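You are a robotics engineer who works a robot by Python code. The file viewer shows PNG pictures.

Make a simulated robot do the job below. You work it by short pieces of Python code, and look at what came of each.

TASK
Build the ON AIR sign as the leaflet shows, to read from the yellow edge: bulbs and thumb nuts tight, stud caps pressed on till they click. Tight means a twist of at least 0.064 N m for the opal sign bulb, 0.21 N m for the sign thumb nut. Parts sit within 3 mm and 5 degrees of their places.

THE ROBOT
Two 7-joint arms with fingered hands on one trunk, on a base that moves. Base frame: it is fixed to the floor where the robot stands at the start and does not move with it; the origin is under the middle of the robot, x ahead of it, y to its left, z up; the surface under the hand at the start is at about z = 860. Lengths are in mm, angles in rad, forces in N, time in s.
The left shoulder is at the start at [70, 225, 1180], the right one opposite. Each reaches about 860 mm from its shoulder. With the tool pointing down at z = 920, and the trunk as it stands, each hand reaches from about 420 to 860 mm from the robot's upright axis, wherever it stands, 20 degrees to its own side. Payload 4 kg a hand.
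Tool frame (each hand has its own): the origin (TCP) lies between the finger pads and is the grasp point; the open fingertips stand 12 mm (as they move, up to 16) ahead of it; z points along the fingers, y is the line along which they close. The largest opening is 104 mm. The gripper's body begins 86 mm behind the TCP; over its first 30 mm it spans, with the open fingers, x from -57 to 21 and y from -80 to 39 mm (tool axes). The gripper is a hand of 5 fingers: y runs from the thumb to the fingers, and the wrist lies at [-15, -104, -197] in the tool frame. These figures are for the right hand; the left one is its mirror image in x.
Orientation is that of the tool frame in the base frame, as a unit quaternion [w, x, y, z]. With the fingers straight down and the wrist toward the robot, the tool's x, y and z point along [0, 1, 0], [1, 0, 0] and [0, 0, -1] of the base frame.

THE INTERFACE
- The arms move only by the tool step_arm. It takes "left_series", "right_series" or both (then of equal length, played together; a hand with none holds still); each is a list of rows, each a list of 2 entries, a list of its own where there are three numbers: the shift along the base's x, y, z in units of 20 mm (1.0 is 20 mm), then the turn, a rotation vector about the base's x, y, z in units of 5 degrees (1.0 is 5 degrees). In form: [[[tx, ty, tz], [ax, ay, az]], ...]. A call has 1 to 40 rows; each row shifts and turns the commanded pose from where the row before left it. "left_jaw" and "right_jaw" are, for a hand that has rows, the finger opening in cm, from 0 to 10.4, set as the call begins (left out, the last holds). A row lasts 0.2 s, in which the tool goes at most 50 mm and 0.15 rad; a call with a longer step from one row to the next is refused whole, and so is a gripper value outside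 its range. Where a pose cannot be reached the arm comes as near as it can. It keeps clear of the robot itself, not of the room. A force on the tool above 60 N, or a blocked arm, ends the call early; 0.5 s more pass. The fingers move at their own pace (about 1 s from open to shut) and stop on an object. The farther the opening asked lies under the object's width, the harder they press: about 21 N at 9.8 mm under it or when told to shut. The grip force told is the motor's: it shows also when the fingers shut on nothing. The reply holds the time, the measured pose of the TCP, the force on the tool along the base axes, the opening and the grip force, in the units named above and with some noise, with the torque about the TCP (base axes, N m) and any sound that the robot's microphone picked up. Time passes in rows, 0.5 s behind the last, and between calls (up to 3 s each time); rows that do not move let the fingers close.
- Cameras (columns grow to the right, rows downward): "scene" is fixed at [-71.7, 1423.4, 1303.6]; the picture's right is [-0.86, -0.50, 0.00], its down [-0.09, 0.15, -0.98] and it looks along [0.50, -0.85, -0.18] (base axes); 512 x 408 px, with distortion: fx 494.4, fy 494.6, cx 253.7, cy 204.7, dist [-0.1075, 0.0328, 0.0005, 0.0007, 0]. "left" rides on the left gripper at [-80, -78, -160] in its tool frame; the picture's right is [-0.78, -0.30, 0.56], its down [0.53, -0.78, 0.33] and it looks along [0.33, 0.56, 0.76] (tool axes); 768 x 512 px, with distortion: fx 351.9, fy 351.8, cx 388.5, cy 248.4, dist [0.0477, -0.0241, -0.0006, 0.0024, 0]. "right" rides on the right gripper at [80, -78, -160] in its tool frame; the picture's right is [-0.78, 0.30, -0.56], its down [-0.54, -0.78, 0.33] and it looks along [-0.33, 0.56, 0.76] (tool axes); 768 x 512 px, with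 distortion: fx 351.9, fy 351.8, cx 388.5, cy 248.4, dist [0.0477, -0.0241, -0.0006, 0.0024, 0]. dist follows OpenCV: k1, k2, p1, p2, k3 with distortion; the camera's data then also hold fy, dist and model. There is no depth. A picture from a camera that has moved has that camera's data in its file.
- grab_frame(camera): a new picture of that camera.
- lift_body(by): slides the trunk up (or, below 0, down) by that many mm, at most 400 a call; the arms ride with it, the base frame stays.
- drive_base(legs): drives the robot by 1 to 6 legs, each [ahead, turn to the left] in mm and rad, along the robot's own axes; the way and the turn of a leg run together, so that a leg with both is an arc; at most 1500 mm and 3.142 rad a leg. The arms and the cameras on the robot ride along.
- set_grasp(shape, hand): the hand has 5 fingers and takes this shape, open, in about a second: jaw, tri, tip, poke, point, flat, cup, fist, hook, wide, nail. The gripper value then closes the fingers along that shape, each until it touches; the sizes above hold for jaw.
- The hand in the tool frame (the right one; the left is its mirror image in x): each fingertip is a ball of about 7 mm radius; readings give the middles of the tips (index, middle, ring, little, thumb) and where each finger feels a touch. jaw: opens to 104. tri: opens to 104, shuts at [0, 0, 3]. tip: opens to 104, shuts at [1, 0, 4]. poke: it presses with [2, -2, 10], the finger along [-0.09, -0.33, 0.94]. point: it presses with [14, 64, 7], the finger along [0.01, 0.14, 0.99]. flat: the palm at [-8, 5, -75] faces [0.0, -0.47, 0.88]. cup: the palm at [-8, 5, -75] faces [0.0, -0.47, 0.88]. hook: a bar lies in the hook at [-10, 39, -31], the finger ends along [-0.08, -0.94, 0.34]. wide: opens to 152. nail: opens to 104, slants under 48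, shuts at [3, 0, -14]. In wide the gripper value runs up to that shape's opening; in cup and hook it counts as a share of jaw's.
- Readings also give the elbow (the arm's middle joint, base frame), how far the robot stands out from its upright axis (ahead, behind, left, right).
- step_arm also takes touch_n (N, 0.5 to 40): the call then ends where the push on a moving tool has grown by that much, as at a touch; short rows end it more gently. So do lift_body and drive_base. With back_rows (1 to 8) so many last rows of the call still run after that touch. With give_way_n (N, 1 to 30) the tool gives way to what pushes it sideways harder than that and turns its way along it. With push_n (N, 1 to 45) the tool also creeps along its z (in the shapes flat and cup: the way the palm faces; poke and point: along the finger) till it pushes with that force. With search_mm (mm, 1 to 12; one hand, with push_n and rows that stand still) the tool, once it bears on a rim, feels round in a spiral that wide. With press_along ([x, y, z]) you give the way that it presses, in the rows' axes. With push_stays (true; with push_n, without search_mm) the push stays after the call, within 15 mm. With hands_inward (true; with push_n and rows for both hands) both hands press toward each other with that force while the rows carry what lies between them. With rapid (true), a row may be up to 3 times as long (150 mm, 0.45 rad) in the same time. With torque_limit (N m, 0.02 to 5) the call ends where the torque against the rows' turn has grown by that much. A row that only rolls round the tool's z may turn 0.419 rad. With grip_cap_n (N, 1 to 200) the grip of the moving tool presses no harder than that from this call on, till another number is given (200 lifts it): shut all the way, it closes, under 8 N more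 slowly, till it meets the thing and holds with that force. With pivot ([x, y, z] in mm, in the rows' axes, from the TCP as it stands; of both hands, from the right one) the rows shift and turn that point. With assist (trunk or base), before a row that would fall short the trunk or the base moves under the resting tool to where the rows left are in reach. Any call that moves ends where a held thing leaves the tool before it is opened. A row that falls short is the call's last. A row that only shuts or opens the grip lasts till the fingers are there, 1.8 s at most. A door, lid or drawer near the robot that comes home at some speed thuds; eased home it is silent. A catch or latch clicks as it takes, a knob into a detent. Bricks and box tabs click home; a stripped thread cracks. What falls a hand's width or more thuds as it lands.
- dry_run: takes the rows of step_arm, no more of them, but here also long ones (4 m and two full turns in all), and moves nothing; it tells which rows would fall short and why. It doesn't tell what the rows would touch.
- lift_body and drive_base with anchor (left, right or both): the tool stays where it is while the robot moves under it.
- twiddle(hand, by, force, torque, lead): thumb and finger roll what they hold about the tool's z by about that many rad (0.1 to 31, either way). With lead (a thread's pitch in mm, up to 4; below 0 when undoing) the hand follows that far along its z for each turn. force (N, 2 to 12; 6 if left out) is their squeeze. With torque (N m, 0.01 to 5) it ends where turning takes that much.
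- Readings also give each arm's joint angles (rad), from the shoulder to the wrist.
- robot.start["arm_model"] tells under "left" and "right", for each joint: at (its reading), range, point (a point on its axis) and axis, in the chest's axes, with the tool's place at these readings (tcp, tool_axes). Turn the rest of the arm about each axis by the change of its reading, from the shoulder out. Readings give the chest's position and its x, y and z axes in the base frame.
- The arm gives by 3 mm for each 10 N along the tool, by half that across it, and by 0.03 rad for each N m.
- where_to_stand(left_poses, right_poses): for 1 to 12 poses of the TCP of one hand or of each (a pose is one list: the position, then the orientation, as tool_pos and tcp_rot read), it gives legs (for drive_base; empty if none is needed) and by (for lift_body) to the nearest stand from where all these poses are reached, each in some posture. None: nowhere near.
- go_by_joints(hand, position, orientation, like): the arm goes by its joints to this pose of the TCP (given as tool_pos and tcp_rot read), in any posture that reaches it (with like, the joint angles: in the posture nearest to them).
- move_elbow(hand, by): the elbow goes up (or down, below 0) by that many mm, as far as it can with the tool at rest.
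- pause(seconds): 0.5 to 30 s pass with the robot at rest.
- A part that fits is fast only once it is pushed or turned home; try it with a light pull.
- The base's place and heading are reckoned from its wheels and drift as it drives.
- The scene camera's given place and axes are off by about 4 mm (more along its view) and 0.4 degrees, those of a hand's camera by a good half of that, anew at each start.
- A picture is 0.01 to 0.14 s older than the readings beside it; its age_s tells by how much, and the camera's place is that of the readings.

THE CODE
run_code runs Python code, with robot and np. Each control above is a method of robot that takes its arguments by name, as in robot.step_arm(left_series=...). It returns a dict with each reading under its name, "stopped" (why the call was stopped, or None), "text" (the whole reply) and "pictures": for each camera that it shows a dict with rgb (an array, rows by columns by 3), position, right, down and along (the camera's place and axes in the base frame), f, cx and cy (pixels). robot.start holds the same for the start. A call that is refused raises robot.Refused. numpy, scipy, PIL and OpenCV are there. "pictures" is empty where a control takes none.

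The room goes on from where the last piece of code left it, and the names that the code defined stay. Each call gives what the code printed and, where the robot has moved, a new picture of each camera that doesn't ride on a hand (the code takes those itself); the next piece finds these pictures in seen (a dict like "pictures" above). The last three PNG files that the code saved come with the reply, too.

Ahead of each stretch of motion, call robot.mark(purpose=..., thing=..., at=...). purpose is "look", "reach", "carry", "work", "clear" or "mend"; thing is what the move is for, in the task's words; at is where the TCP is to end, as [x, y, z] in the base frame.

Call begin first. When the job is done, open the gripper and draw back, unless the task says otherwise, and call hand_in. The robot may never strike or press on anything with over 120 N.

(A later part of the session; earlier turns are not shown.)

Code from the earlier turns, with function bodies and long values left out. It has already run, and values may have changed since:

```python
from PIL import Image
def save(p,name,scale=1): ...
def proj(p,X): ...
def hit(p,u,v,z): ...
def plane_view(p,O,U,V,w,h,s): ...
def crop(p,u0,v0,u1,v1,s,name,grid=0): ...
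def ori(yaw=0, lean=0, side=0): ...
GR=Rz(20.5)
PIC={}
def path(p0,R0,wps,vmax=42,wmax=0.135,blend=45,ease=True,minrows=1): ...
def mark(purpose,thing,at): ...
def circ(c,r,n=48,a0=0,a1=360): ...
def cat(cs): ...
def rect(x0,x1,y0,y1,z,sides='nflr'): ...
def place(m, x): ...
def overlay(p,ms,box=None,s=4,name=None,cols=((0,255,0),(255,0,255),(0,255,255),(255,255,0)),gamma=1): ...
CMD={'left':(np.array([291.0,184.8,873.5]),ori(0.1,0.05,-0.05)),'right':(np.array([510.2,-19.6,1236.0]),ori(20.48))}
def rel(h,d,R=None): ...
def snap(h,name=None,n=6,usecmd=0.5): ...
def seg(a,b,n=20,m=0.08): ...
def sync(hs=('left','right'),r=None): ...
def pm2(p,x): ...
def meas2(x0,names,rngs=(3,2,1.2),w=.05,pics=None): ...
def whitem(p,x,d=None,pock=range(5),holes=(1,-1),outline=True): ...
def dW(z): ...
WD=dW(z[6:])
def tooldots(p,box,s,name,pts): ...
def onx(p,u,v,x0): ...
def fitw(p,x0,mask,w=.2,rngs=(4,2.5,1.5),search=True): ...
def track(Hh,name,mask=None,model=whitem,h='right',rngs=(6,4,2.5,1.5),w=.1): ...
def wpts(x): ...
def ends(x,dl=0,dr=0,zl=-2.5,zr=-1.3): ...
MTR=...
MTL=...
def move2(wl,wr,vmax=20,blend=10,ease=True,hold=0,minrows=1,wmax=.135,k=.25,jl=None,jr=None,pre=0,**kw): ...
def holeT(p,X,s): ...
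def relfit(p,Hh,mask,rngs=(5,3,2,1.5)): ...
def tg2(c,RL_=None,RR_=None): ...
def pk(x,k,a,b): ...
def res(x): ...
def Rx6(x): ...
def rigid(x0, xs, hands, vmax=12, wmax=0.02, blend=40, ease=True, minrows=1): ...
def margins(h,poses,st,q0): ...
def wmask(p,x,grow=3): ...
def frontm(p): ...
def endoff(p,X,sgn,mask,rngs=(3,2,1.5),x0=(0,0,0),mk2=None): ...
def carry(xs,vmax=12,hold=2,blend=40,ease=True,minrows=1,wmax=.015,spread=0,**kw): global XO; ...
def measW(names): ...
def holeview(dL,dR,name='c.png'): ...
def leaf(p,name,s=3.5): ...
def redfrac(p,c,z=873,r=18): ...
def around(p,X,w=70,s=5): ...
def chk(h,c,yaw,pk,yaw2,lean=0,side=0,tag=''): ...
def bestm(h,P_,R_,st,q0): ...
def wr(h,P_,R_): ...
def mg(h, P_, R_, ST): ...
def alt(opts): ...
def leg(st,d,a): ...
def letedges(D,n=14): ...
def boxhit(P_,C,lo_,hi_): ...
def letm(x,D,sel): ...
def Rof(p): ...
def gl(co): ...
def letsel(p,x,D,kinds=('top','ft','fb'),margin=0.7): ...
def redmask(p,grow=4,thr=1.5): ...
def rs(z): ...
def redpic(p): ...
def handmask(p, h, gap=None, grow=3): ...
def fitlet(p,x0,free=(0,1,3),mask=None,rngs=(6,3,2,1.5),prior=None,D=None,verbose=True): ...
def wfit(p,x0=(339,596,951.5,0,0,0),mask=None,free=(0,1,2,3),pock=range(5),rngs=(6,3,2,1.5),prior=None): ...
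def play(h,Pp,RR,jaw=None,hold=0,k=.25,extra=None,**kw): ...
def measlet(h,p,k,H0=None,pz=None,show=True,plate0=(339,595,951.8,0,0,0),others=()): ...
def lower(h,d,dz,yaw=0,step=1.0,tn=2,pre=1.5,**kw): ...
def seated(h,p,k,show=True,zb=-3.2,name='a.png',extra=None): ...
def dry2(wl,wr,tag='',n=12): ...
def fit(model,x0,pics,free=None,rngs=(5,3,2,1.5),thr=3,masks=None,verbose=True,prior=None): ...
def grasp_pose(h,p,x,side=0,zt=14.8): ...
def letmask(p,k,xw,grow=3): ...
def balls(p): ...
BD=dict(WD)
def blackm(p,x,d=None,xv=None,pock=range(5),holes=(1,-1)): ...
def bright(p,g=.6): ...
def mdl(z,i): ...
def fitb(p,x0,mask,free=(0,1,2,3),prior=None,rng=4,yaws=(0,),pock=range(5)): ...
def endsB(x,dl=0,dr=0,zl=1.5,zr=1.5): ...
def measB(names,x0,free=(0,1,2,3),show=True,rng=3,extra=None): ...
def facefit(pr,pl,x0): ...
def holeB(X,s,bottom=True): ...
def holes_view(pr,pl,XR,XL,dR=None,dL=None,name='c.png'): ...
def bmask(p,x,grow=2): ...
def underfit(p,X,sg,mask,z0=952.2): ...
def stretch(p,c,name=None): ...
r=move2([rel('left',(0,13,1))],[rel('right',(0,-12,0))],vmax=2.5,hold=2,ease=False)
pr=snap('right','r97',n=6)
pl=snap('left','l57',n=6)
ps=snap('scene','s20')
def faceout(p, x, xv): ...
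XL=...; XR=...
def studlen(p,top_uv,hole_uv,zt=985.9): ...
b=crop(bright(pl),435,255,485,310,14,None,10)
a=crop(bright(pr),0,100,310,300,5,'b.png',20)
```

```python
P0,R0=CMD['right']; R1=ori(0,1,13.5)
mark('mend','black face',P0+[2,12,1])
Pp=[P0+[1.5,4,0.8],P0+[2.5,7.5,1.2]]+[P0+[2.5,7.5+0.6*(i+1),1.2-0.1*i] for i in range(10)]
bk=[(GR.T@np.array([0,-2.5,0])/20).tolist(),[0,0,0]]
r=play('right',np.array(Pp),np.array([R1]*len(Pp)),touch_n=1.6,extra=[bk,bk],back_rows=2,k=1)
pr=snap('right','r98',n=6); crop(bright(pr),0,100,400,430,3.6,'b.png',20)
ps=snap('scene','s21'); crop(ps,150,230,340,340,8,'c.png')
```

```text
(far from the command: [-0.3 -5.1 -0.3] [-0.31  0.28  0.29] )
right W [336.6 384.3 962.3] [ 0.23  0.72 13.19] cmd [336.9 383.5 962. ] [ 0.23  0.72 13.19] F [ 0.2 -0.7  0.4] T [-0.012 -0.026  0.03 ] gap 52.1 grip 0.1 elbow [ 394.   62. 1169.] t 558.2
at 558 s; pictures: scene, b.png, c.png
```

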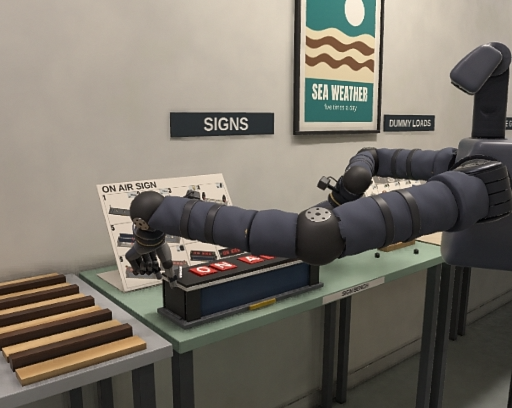

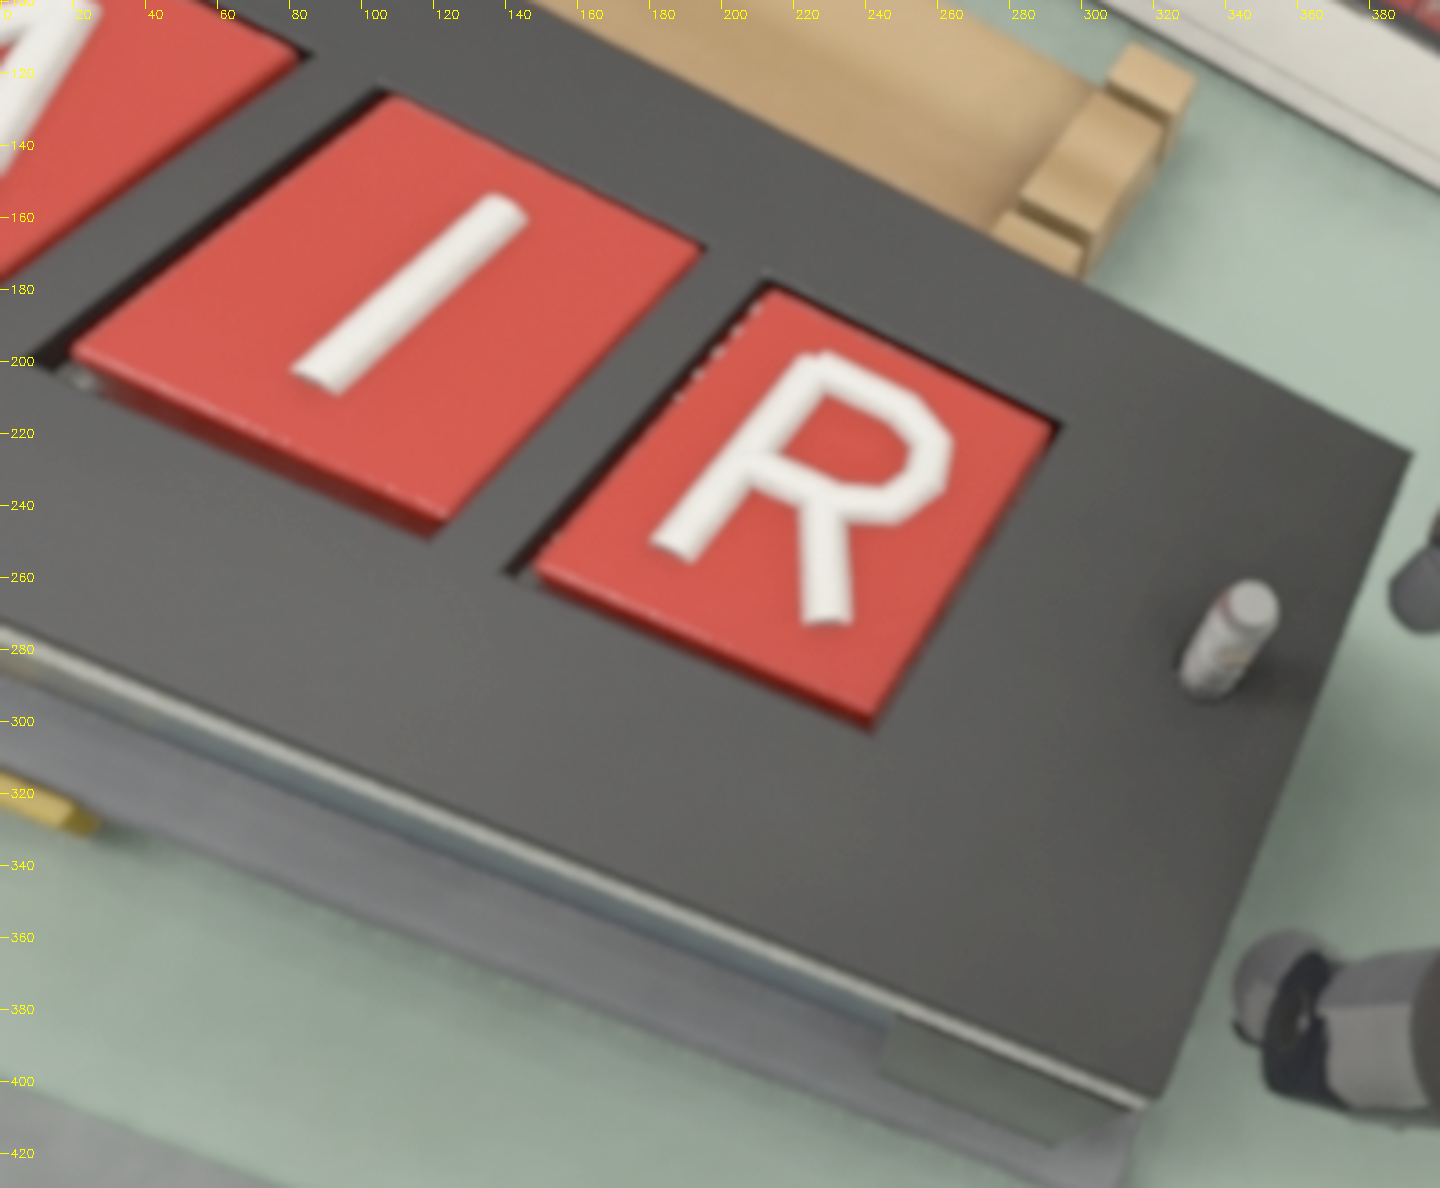

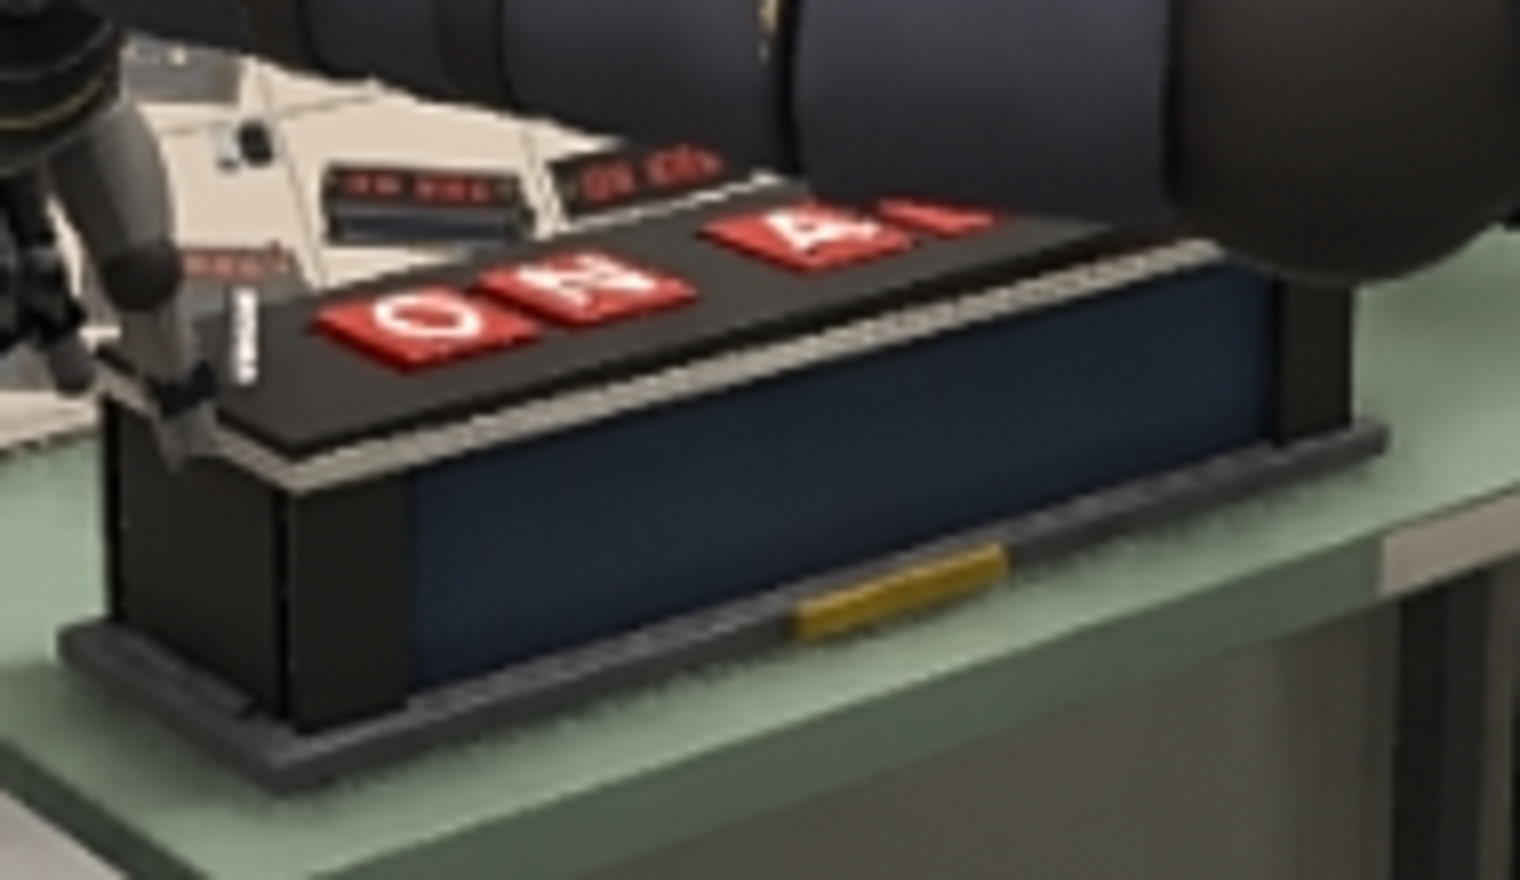

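```python
def facetop(p,x,pock=range(5),holes=()):
    d=BD; hw,hl=d['hw'],d['hl']; cs=[seg((hw,-hl,0),(hw,hl,0),60,.01)]
    for s in(-1,1): cs.append(seg((-hw,s*hl,0),(hw,s*hl,0),24,.04))
    for k in pock: cs.append(rect(-d['ph'],d['ph'],d['o'][k]-d['pw'],d['o'][k]+d['pw'],0))
    for s in holes: cs.append(circ((0,s*d['hs'],0),d['r'],24))
    return place(cat(cs),x)
def graypic(p):
    q=bright(p); g=q['rgb'][...,2].astype(float); q['rgb']=np.repeat(np.clip(g,0,110)[...,None],3,2).astype(np.uint8); return q
for nm,mk_ in (('r97',MTR),('r98',MTR),('l57',MTL)):
    p=PIC[nm]; q=graypic(p); x0=np.array([338,597,960,0,0,-0.5 if nm[0]=='r' else 0])
    x=fit(lambda x,i:facetop(q,x),x0,[q],masks=[mk_],rngs=(4,2.5,1.5,1.5),thr=2,prior=lambda x:(x-x0)*[.01,.01,.01,.05,.1,.1])
    print(nm,'hole tops',np.round(holeB(x,1,False),1),np.round(holeB(x,-1,False),1),'corners z',np.round([(Rx6(x)@[a*53.7,b*201.8,0])[2]+x[2] for a in(-1,1) for b in(1,-1)],1))
    if nm=='r98': XR=x; overlay(bright(p),[facetop(p,x,holes=(-1,))],[0,80,400,430],3.6,'a.png')
    if nm=='l57': XL=x
ps=PIC['s21']; crop(bright(ps,.5),225,240,335,300,14,'c.png',10)
```

```text
fit [338.88 596.67 960.29   0.18   0.23  -0.27] n [234] med 0.17 sd [0.1  0.1  0.15 0.07 0.12 0.12]
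r97 hole tops [338.3 781.6 959.4] [339.5 411.8 961.2] corners z [959.5 961.5 959.1 961. ]
fit [338.48 597.72 958.67   0.42  -1.05   0.09] n [207] med 0.18 sd [0.18 0.1  0.3  0.1  0.17 0.17]
r98 hole tops [337.1 782.6 959. ] [339.8 412.8 958.4] corners z [958.  957.4 960.  959.3]
fit [338.69 594.35 958.46   0.1    0.26  -0.42] n [220] med 0.2 sd [0.13 0.09 0.22 0.07 0.19 0.13]
l57 hole tops [338.4 779.2 957.1] [339.  409.5 959.8] corners z [957.2 960.2 956.7 959.7]
at 558 s; pictures: a.png, c.png
```

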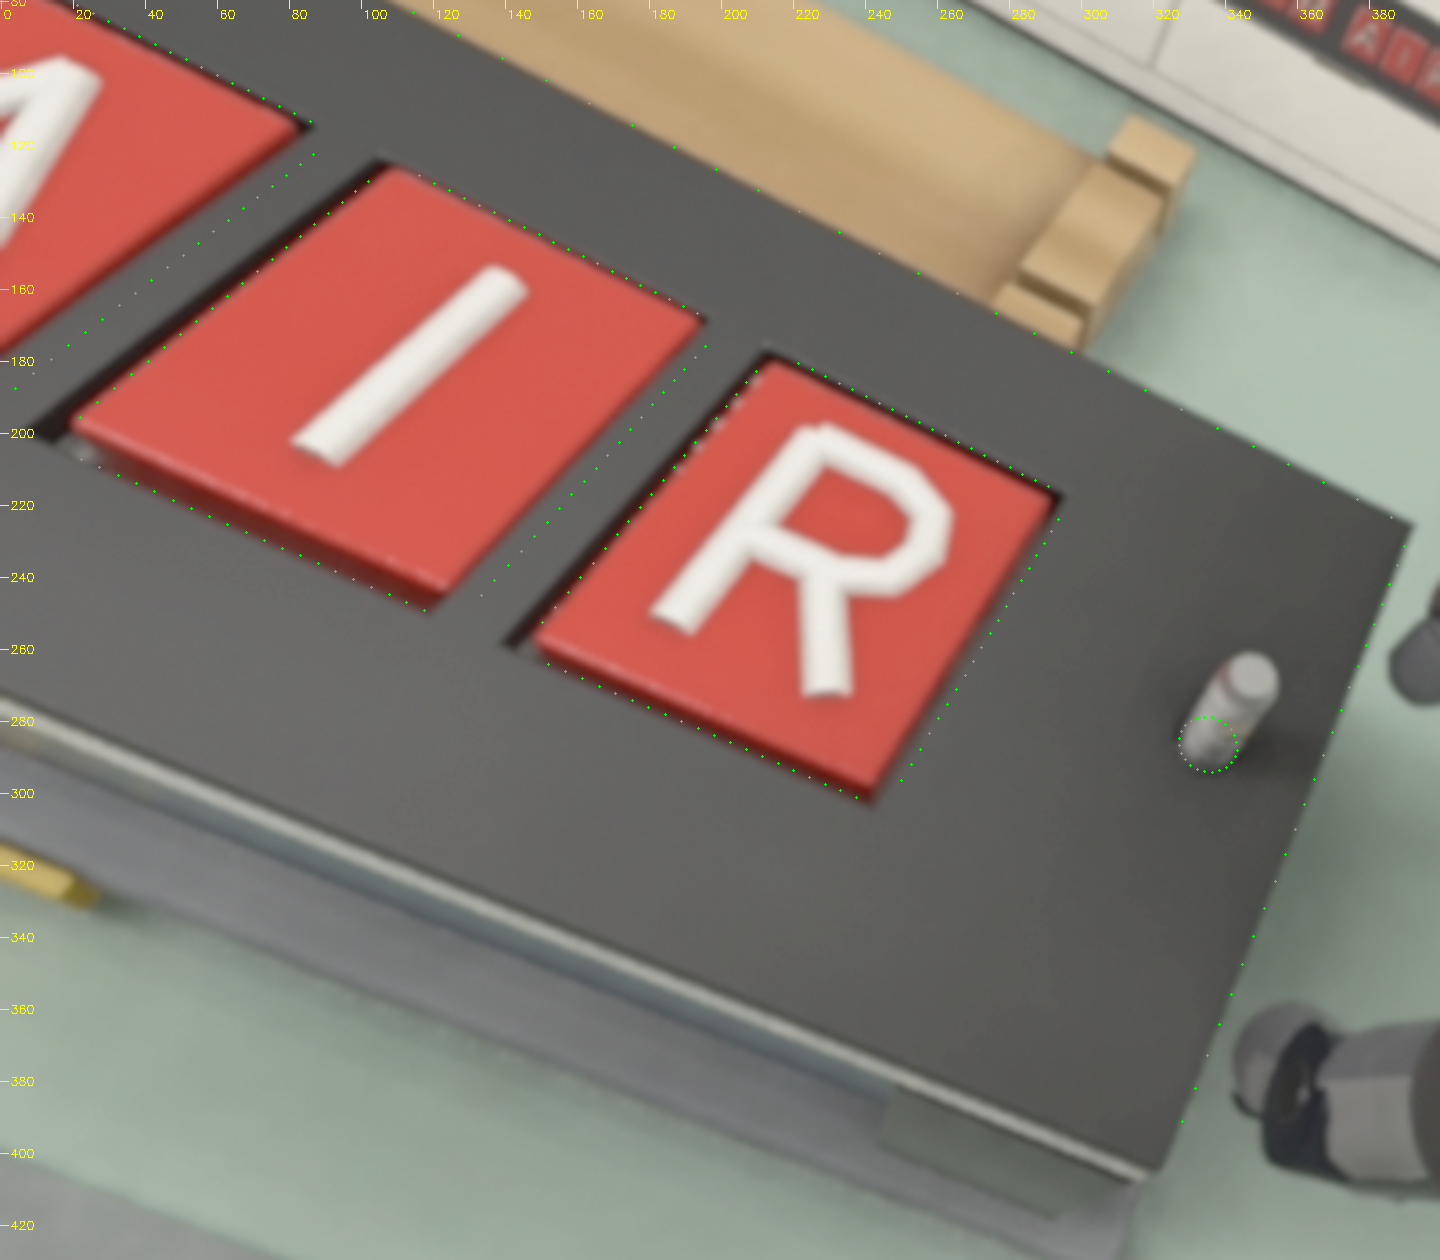

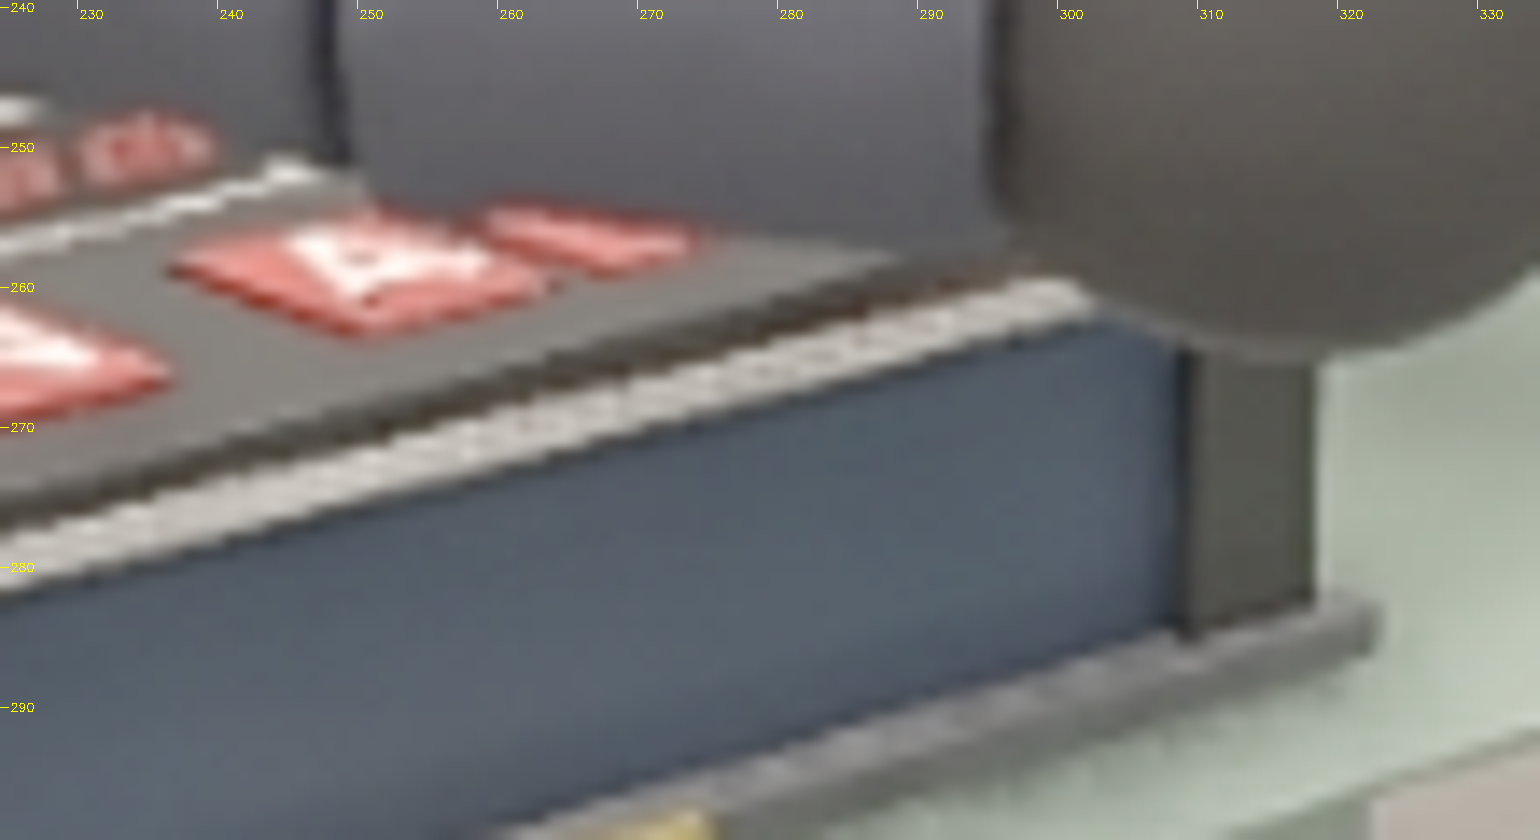

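```python
def lettop(p,k,x0=None,verbose=True):
    x0=np.array([338.7,597+WD['o'][k],962.8,0,0,0.]) if x0 is None else x0; q=dict(redpic(p)); q['rgb']=np.repeat(np.clip(p['rgb'][...,0].astype(float)*1.3,0,255)[...,None],3,2).astype(np.uint8)
    m=lambda x,i:place(rect(-26.2,26.2,-21.8,21.8,0),x)
    x=fit(m,x0,[q],rngs=(4,2.5,1.5,1.5),thr=4,prior=lambda x:(x-x0)*[.01,.01,.01,.05,.05,.05],verbose=verbose); return x,m(x,0)
for nm,ks_ in (('r81',(3,4)),('r95',(3,4)),('r97',(3,4)),('r98',(3,4)),('l57',(0,1))):
    ms=[]
    for k in ks_: print(nm,'ONAIR'[k],end=' '); x,m=lettop(PIC[nm],k); ms.append(m)
    if nm=='r98': overlay(bright(PIC[nm]),ms,[0,100,320,320],4.5,'a.png')
crop(bright(PIC['r98'],.45),0,180,160,280,9,'b.png',10)
crop(bright(PIC['r98'],.6),310,250,370,310,16,'c.png',10)
```

```text
r81 I fit [339.44 525.63 964.     0.27   0.13   0.26] n [53] med 0.05 sd [0.11 0.25 0.93 0.23 1.35 0.58]
r81 R fit [337.7  470.89 968.54  -0.62  -6.77  -9.15] n [80] med 0.21 sd [0.12 0.06 0.49 0.21 1.5  0.8 ]
r95 I fit [339.21 526.61 961.53   0.55   0.96   1.07] n [80] med 0.06 sd [0.21 0.25 0.48 0.16 0.31 0.31]
r95 R fit [337.69 471.1  963.35   0.65   1.52   0.67] n [80] med 0.05 sd [0.19 0.1  0.42 0.18 0.32 0.54]
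r97 I fit [339.48 526.7  962.04   0.5    0.73   1.25] n [80] med 0.04 sd [0.22 0.3  0.46 0.17 0.28 0.26]
r97 R fit [338.06 471.18 963.46   0.51   0.98   0.63] n [80] med 0.04 sd [0.2  0.14 0.44 0.15 0.3  0.42]
r98 I fit [338.43 527.61 962.46   0.55   0.91   1.28] n [80] med 0.05 sd [0.2  0.27 0.46 0.16 0.29 0.28]
r98 R fit [337.05 472.15 963.94   0.72   1.28   1.04] n [80] med 0.05 sd [0.19 0.12 0.43 0.18 0.32 0.51]
l57 O fit [337.86 719.69 960.41  -0.26   0.82  -0.92] n [80] med 0.06 sd [0.23 0.25 0.56 0.18 0.4  0.42]
l57 N fit [338.13 663.33 960.21  -0.16   0.51  -0.77] n [80] med 0.05 sd [0.21 0.4  0.52 0.2  0.33 0.25]
at 558 s; pictures: a.png, b.png, c.png
```

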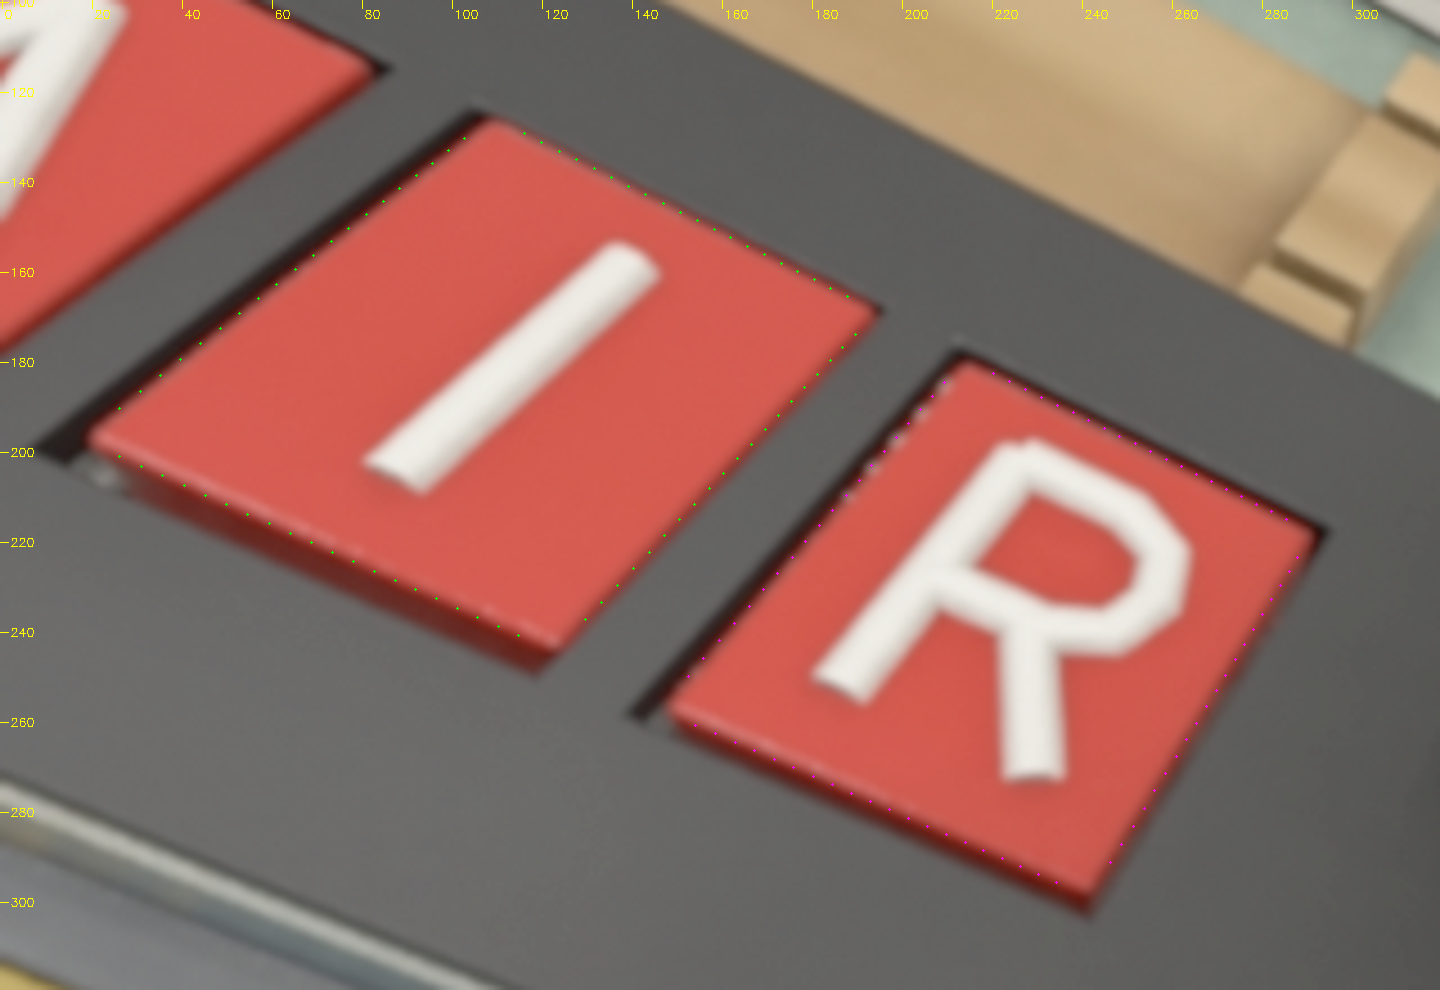

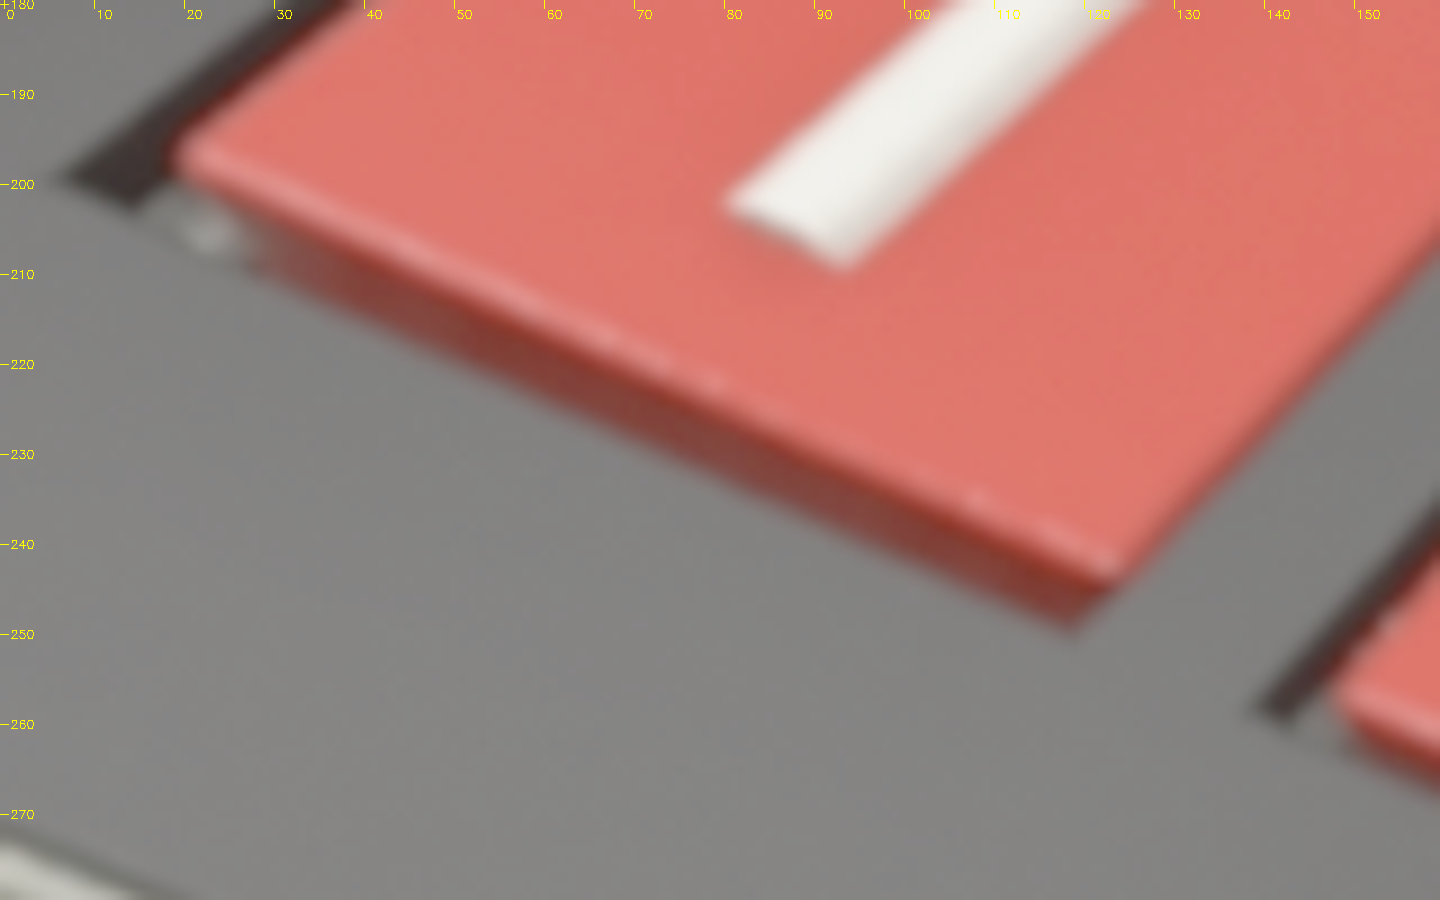

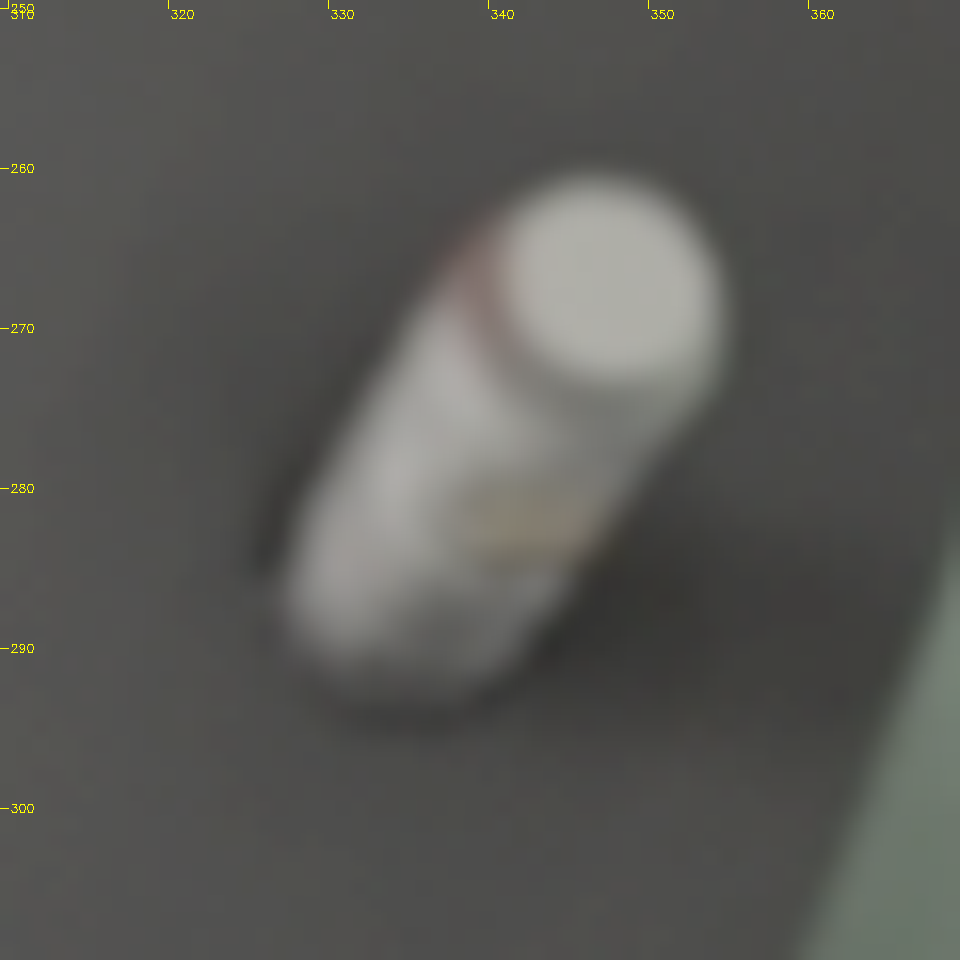

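```python
from scipy.ndimage import map_coordinates
def edgeprof(ps,us=range(780,400,-30),v0=284.7,plot=None):
    zs=np.arange(930,975,.1); out=[]; g=ps['rgb'].astype(float)[...,1]**2.2
    for u in us:
        pr_=0
        for du in np.linspace(-14,14,15):
            uv=proj(ps,np.c_[np.full(len(zs),v0),np.full(len(zs),u+du),zs]); pr_=pr_+map_coordinates(g,[uv[:,1],uv[:,0]],order=1)/15
        i=pr_.argmax(); lo_=pr_[:i].min(); j=i+pr_[i:i+130].argmin(); hi_=pr_[min(j+50,len(zs)-1):j+80].mean()
        a=zs[:i][np.where(pr_[:i]<(lo_+pr_[i])/2)[0][-1]]; b=zs[i:][np.where(pr_[i:]<(pr_[j]+pr_[i])/2)[0][0]]
        k=np.where(pr_[j:]>(pr_[j]+hi_)/2)[0]; c=zs[j+k[0]] if len(k) else np.nan
        print(u,'white',round(a,1),round(b,1),'face top',round(c,1),'dark band',round(c-b,1),'white mid to face top',round(c-(a+b)/2,1))
ps=snap('scene','s22',n=16); edgeprof(ps,range(770,470,-30))
im=plane_view(ps,[284.7,810,975],[0,-1,0],[0,0,-.25],420,160,3.6); Image.fromarray((255*(im/255.)**.5).astype(np.uint8)).save('a.png')
```

```text
770 white 943.4 951.7 face top 957.3 dark band 5.6 white mid to face top 9.8
740 white 943.4 951.3 face top 957.6 dark band 6.3 white mid to face top 10.3
710 white 943.5 951.0 face top 957.9 dark band 6.9 white mid to face top 10.7
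680 white 943.6 951.2 face top 958.3 dark band 7.1 white mid to face top 10.9
650 white 943.4 950.9 face top 958.7 dark band 7.8 white mid to face top 11.6
620 white 943.6 951.0 face top 959.0 dark band 8.0 white mid to face top 11.7
590 white 943.3 951.0 face top 959.3 dark band 8.3 white mid to face top 12.2
560 white 943.3 950.9 face top 959.7 dark band 8.8 white mid to face top 12.6
530 white 943.2 951.2 face top 959.9 dark band 8.7 white mid to face top 12.7
500 white 943.1 950.6 face top 960.0 dark band 9.4 white mid to face top 13.2
at 558 s; pictures: a.png
```

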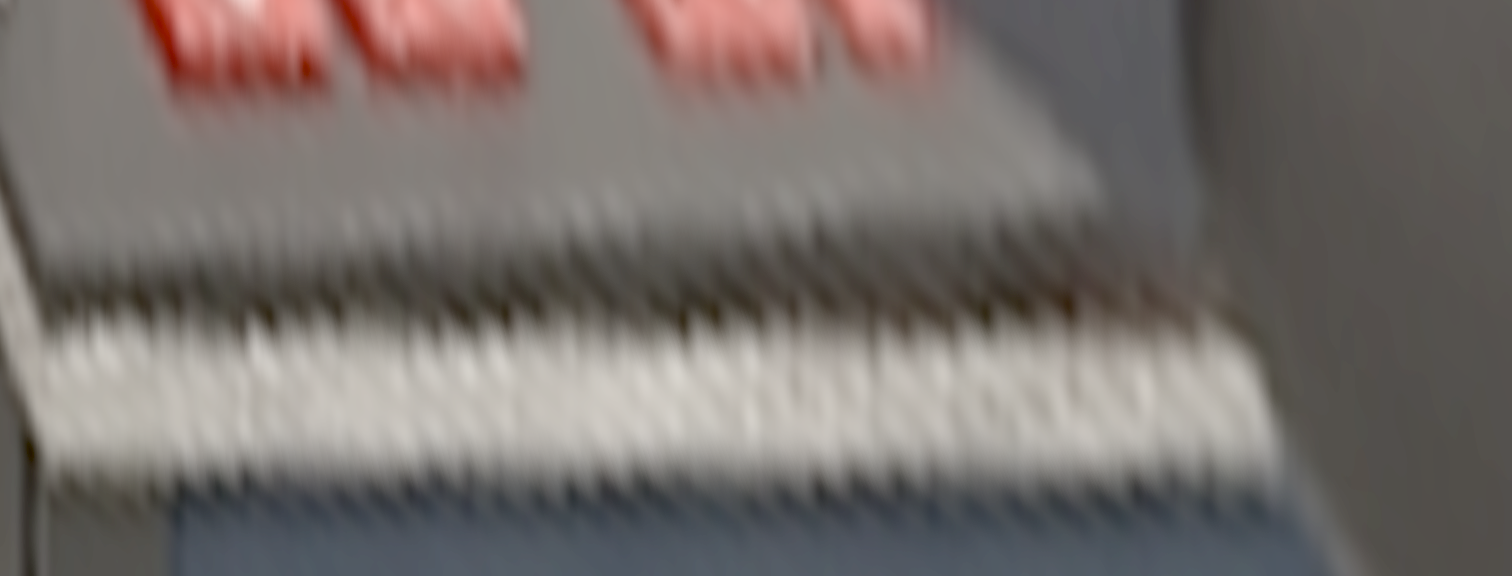

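```python
P0,R0=CMD['right']; R1=ori(0,1,8)
mark('work','black face',(338.5,403,968))
Pp,RR=path(P0,R0,[((337.5,383,978),None),((338.5,402,981),R1),((338.5,402.5,976),R1)],vmax=7,blend=4)
for k in range(14): Pp=np.vstack([Pp,Pp[-1]-[0,0,.9]]); RR=np.concatenate([RR,RR[-1:]])
r=play('right',Pp,RR,touch_n=9)
pr=snap('right','r99',n=6); crop(bright(pr),100,150,480,440,3.6,'b.png',20)
ps=snap('scene','s23',n=12); edgeprof(ps,range(770,470,-60))
```

```text
right_touch: [-, -, -, -, [-6.1, -37.3, 10.9]]
   stopped in row 21 (right hand): the force on the tool changed by as much as was asked; the commanded pose now lies on the row's line, as far along as the tool got
right W [338.3 402.8 971.9] [-0.    0.89  8.26] cmd [338.4 402.7 971.3] [-0.    0.97  8.07] F [-0.4 -0.8  2.8] T [0.002 0.108 0.03 ] gap 52.1 grip 0.0 elbow [ 391.   95. 1191.] t 563.2
770 white 943.4 951.6 face top 956.7 dark band 5.1 white mid to face top 9.2
710 white 943.4 951.0 face top 956.5 dark band 5.5 white mid to face top 9.3
650 white 943.5 950.9 face top 956.7 dark band 5.8 white mid to face top 9.5
590 white 943.2 951.1 face top 956.5 dark band 5.4 white mid to face top 9.4
530 white 943.3 951.5 face top 957.0 dark band 5.5 white mid to face top 9.6
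at 563 s; pictures: scene, b.png
```

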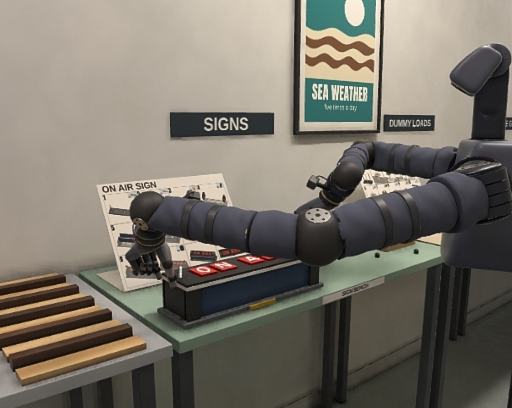

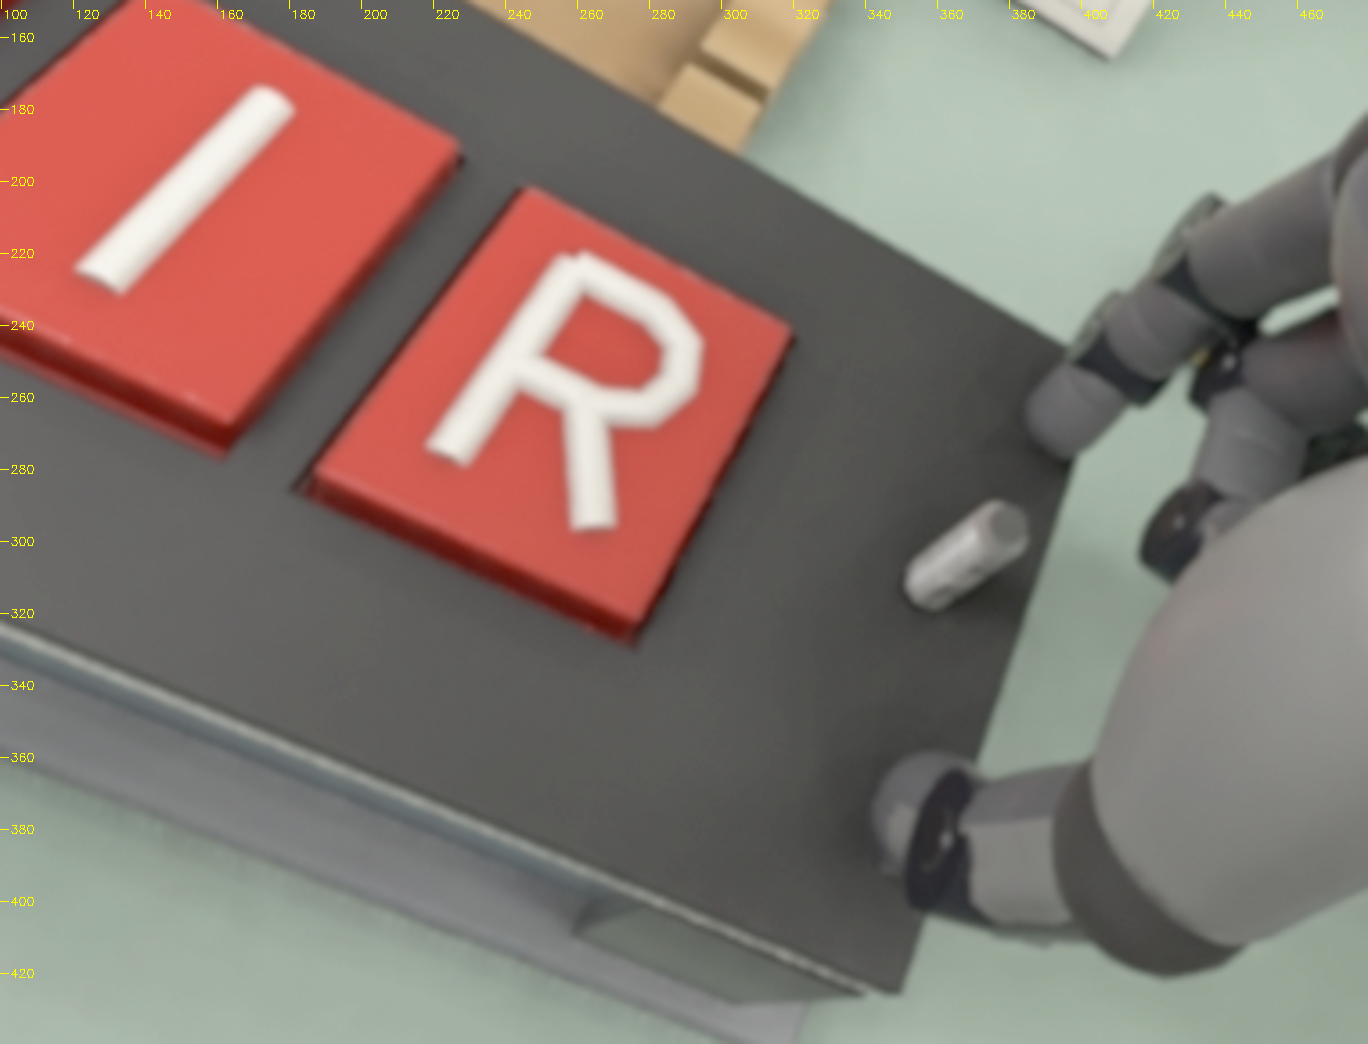

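```python
studlen(pr,(378.7,297),(359,311.3))
pl=snap('left','l58',n=6)
for p,mk_ in ((pr,MTR),(pl,MTL)):
    q=graypic(p); x0=np.array([338,597,958,0,0,0])
    x=fit(lambda x,i:facetop(q,x,pock=[]) if False else facetop(q,x),x0,[q],masks=[mk_],rngs=(3,2,1.5,1.5),thr=2,prior=lambda x:(x-x0)*[.01,.01,.01,.05,.1,.1])
    print('corners z',np.round([(Rx6(x)@[a*53.7,b*201.8,0])[2]+x[2] for a in(-1,1) for b in(1,-1)],1))
crop(bright(pl),380,120,768,440,3.6,'b.png',20)
ims=[]
for k,X in (('r69',(713,-122,868)),('r70',(713,-122,868)),('r71',(713,-122,868)),('r87',(713,-122,868)),('r88',(713,-122,868)),('r81',(491,340,868)),('l25',(491,340,868)),('l6',(491,340,868)),('r85',(713,-122,868))):
    p=PIC[k]; uv=proj(p,np.array(X,float))[0]
    if np.isfinite(uv).all(): u,v=uv.astype(int); ims.append(crop(bright(p,.7),u-30,v-30,u+30,v+30,8,None,10))
    else: ims.append(np.zeros((480,480,3),np.uint8))
Image.fromarray(np.vstack([np.hstack(ims[i:i+3]) for i in (0,3,6)])).save('a.png')
```

```text
[337.5 412.  985.9] face top at 960.0 res 0.1
fit [337.33 596.68 960.49   0.38   1.3    1.23] n [233] med 0.28 sd [0.12 0.05 0.17 0.06 0.15 0.09]
corners z [966.1 957.4 963.6 954.9]
fit [337.99 595.06 957.77  -0.11   0.47  -0.31] n [208] med 0.15 sd [0.1  0.07 0.15 0.06 0.14 0.08]
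corners z [957.1 959.3 956.3 958.4]
at 563 s; pictures: b.png, a.png
```

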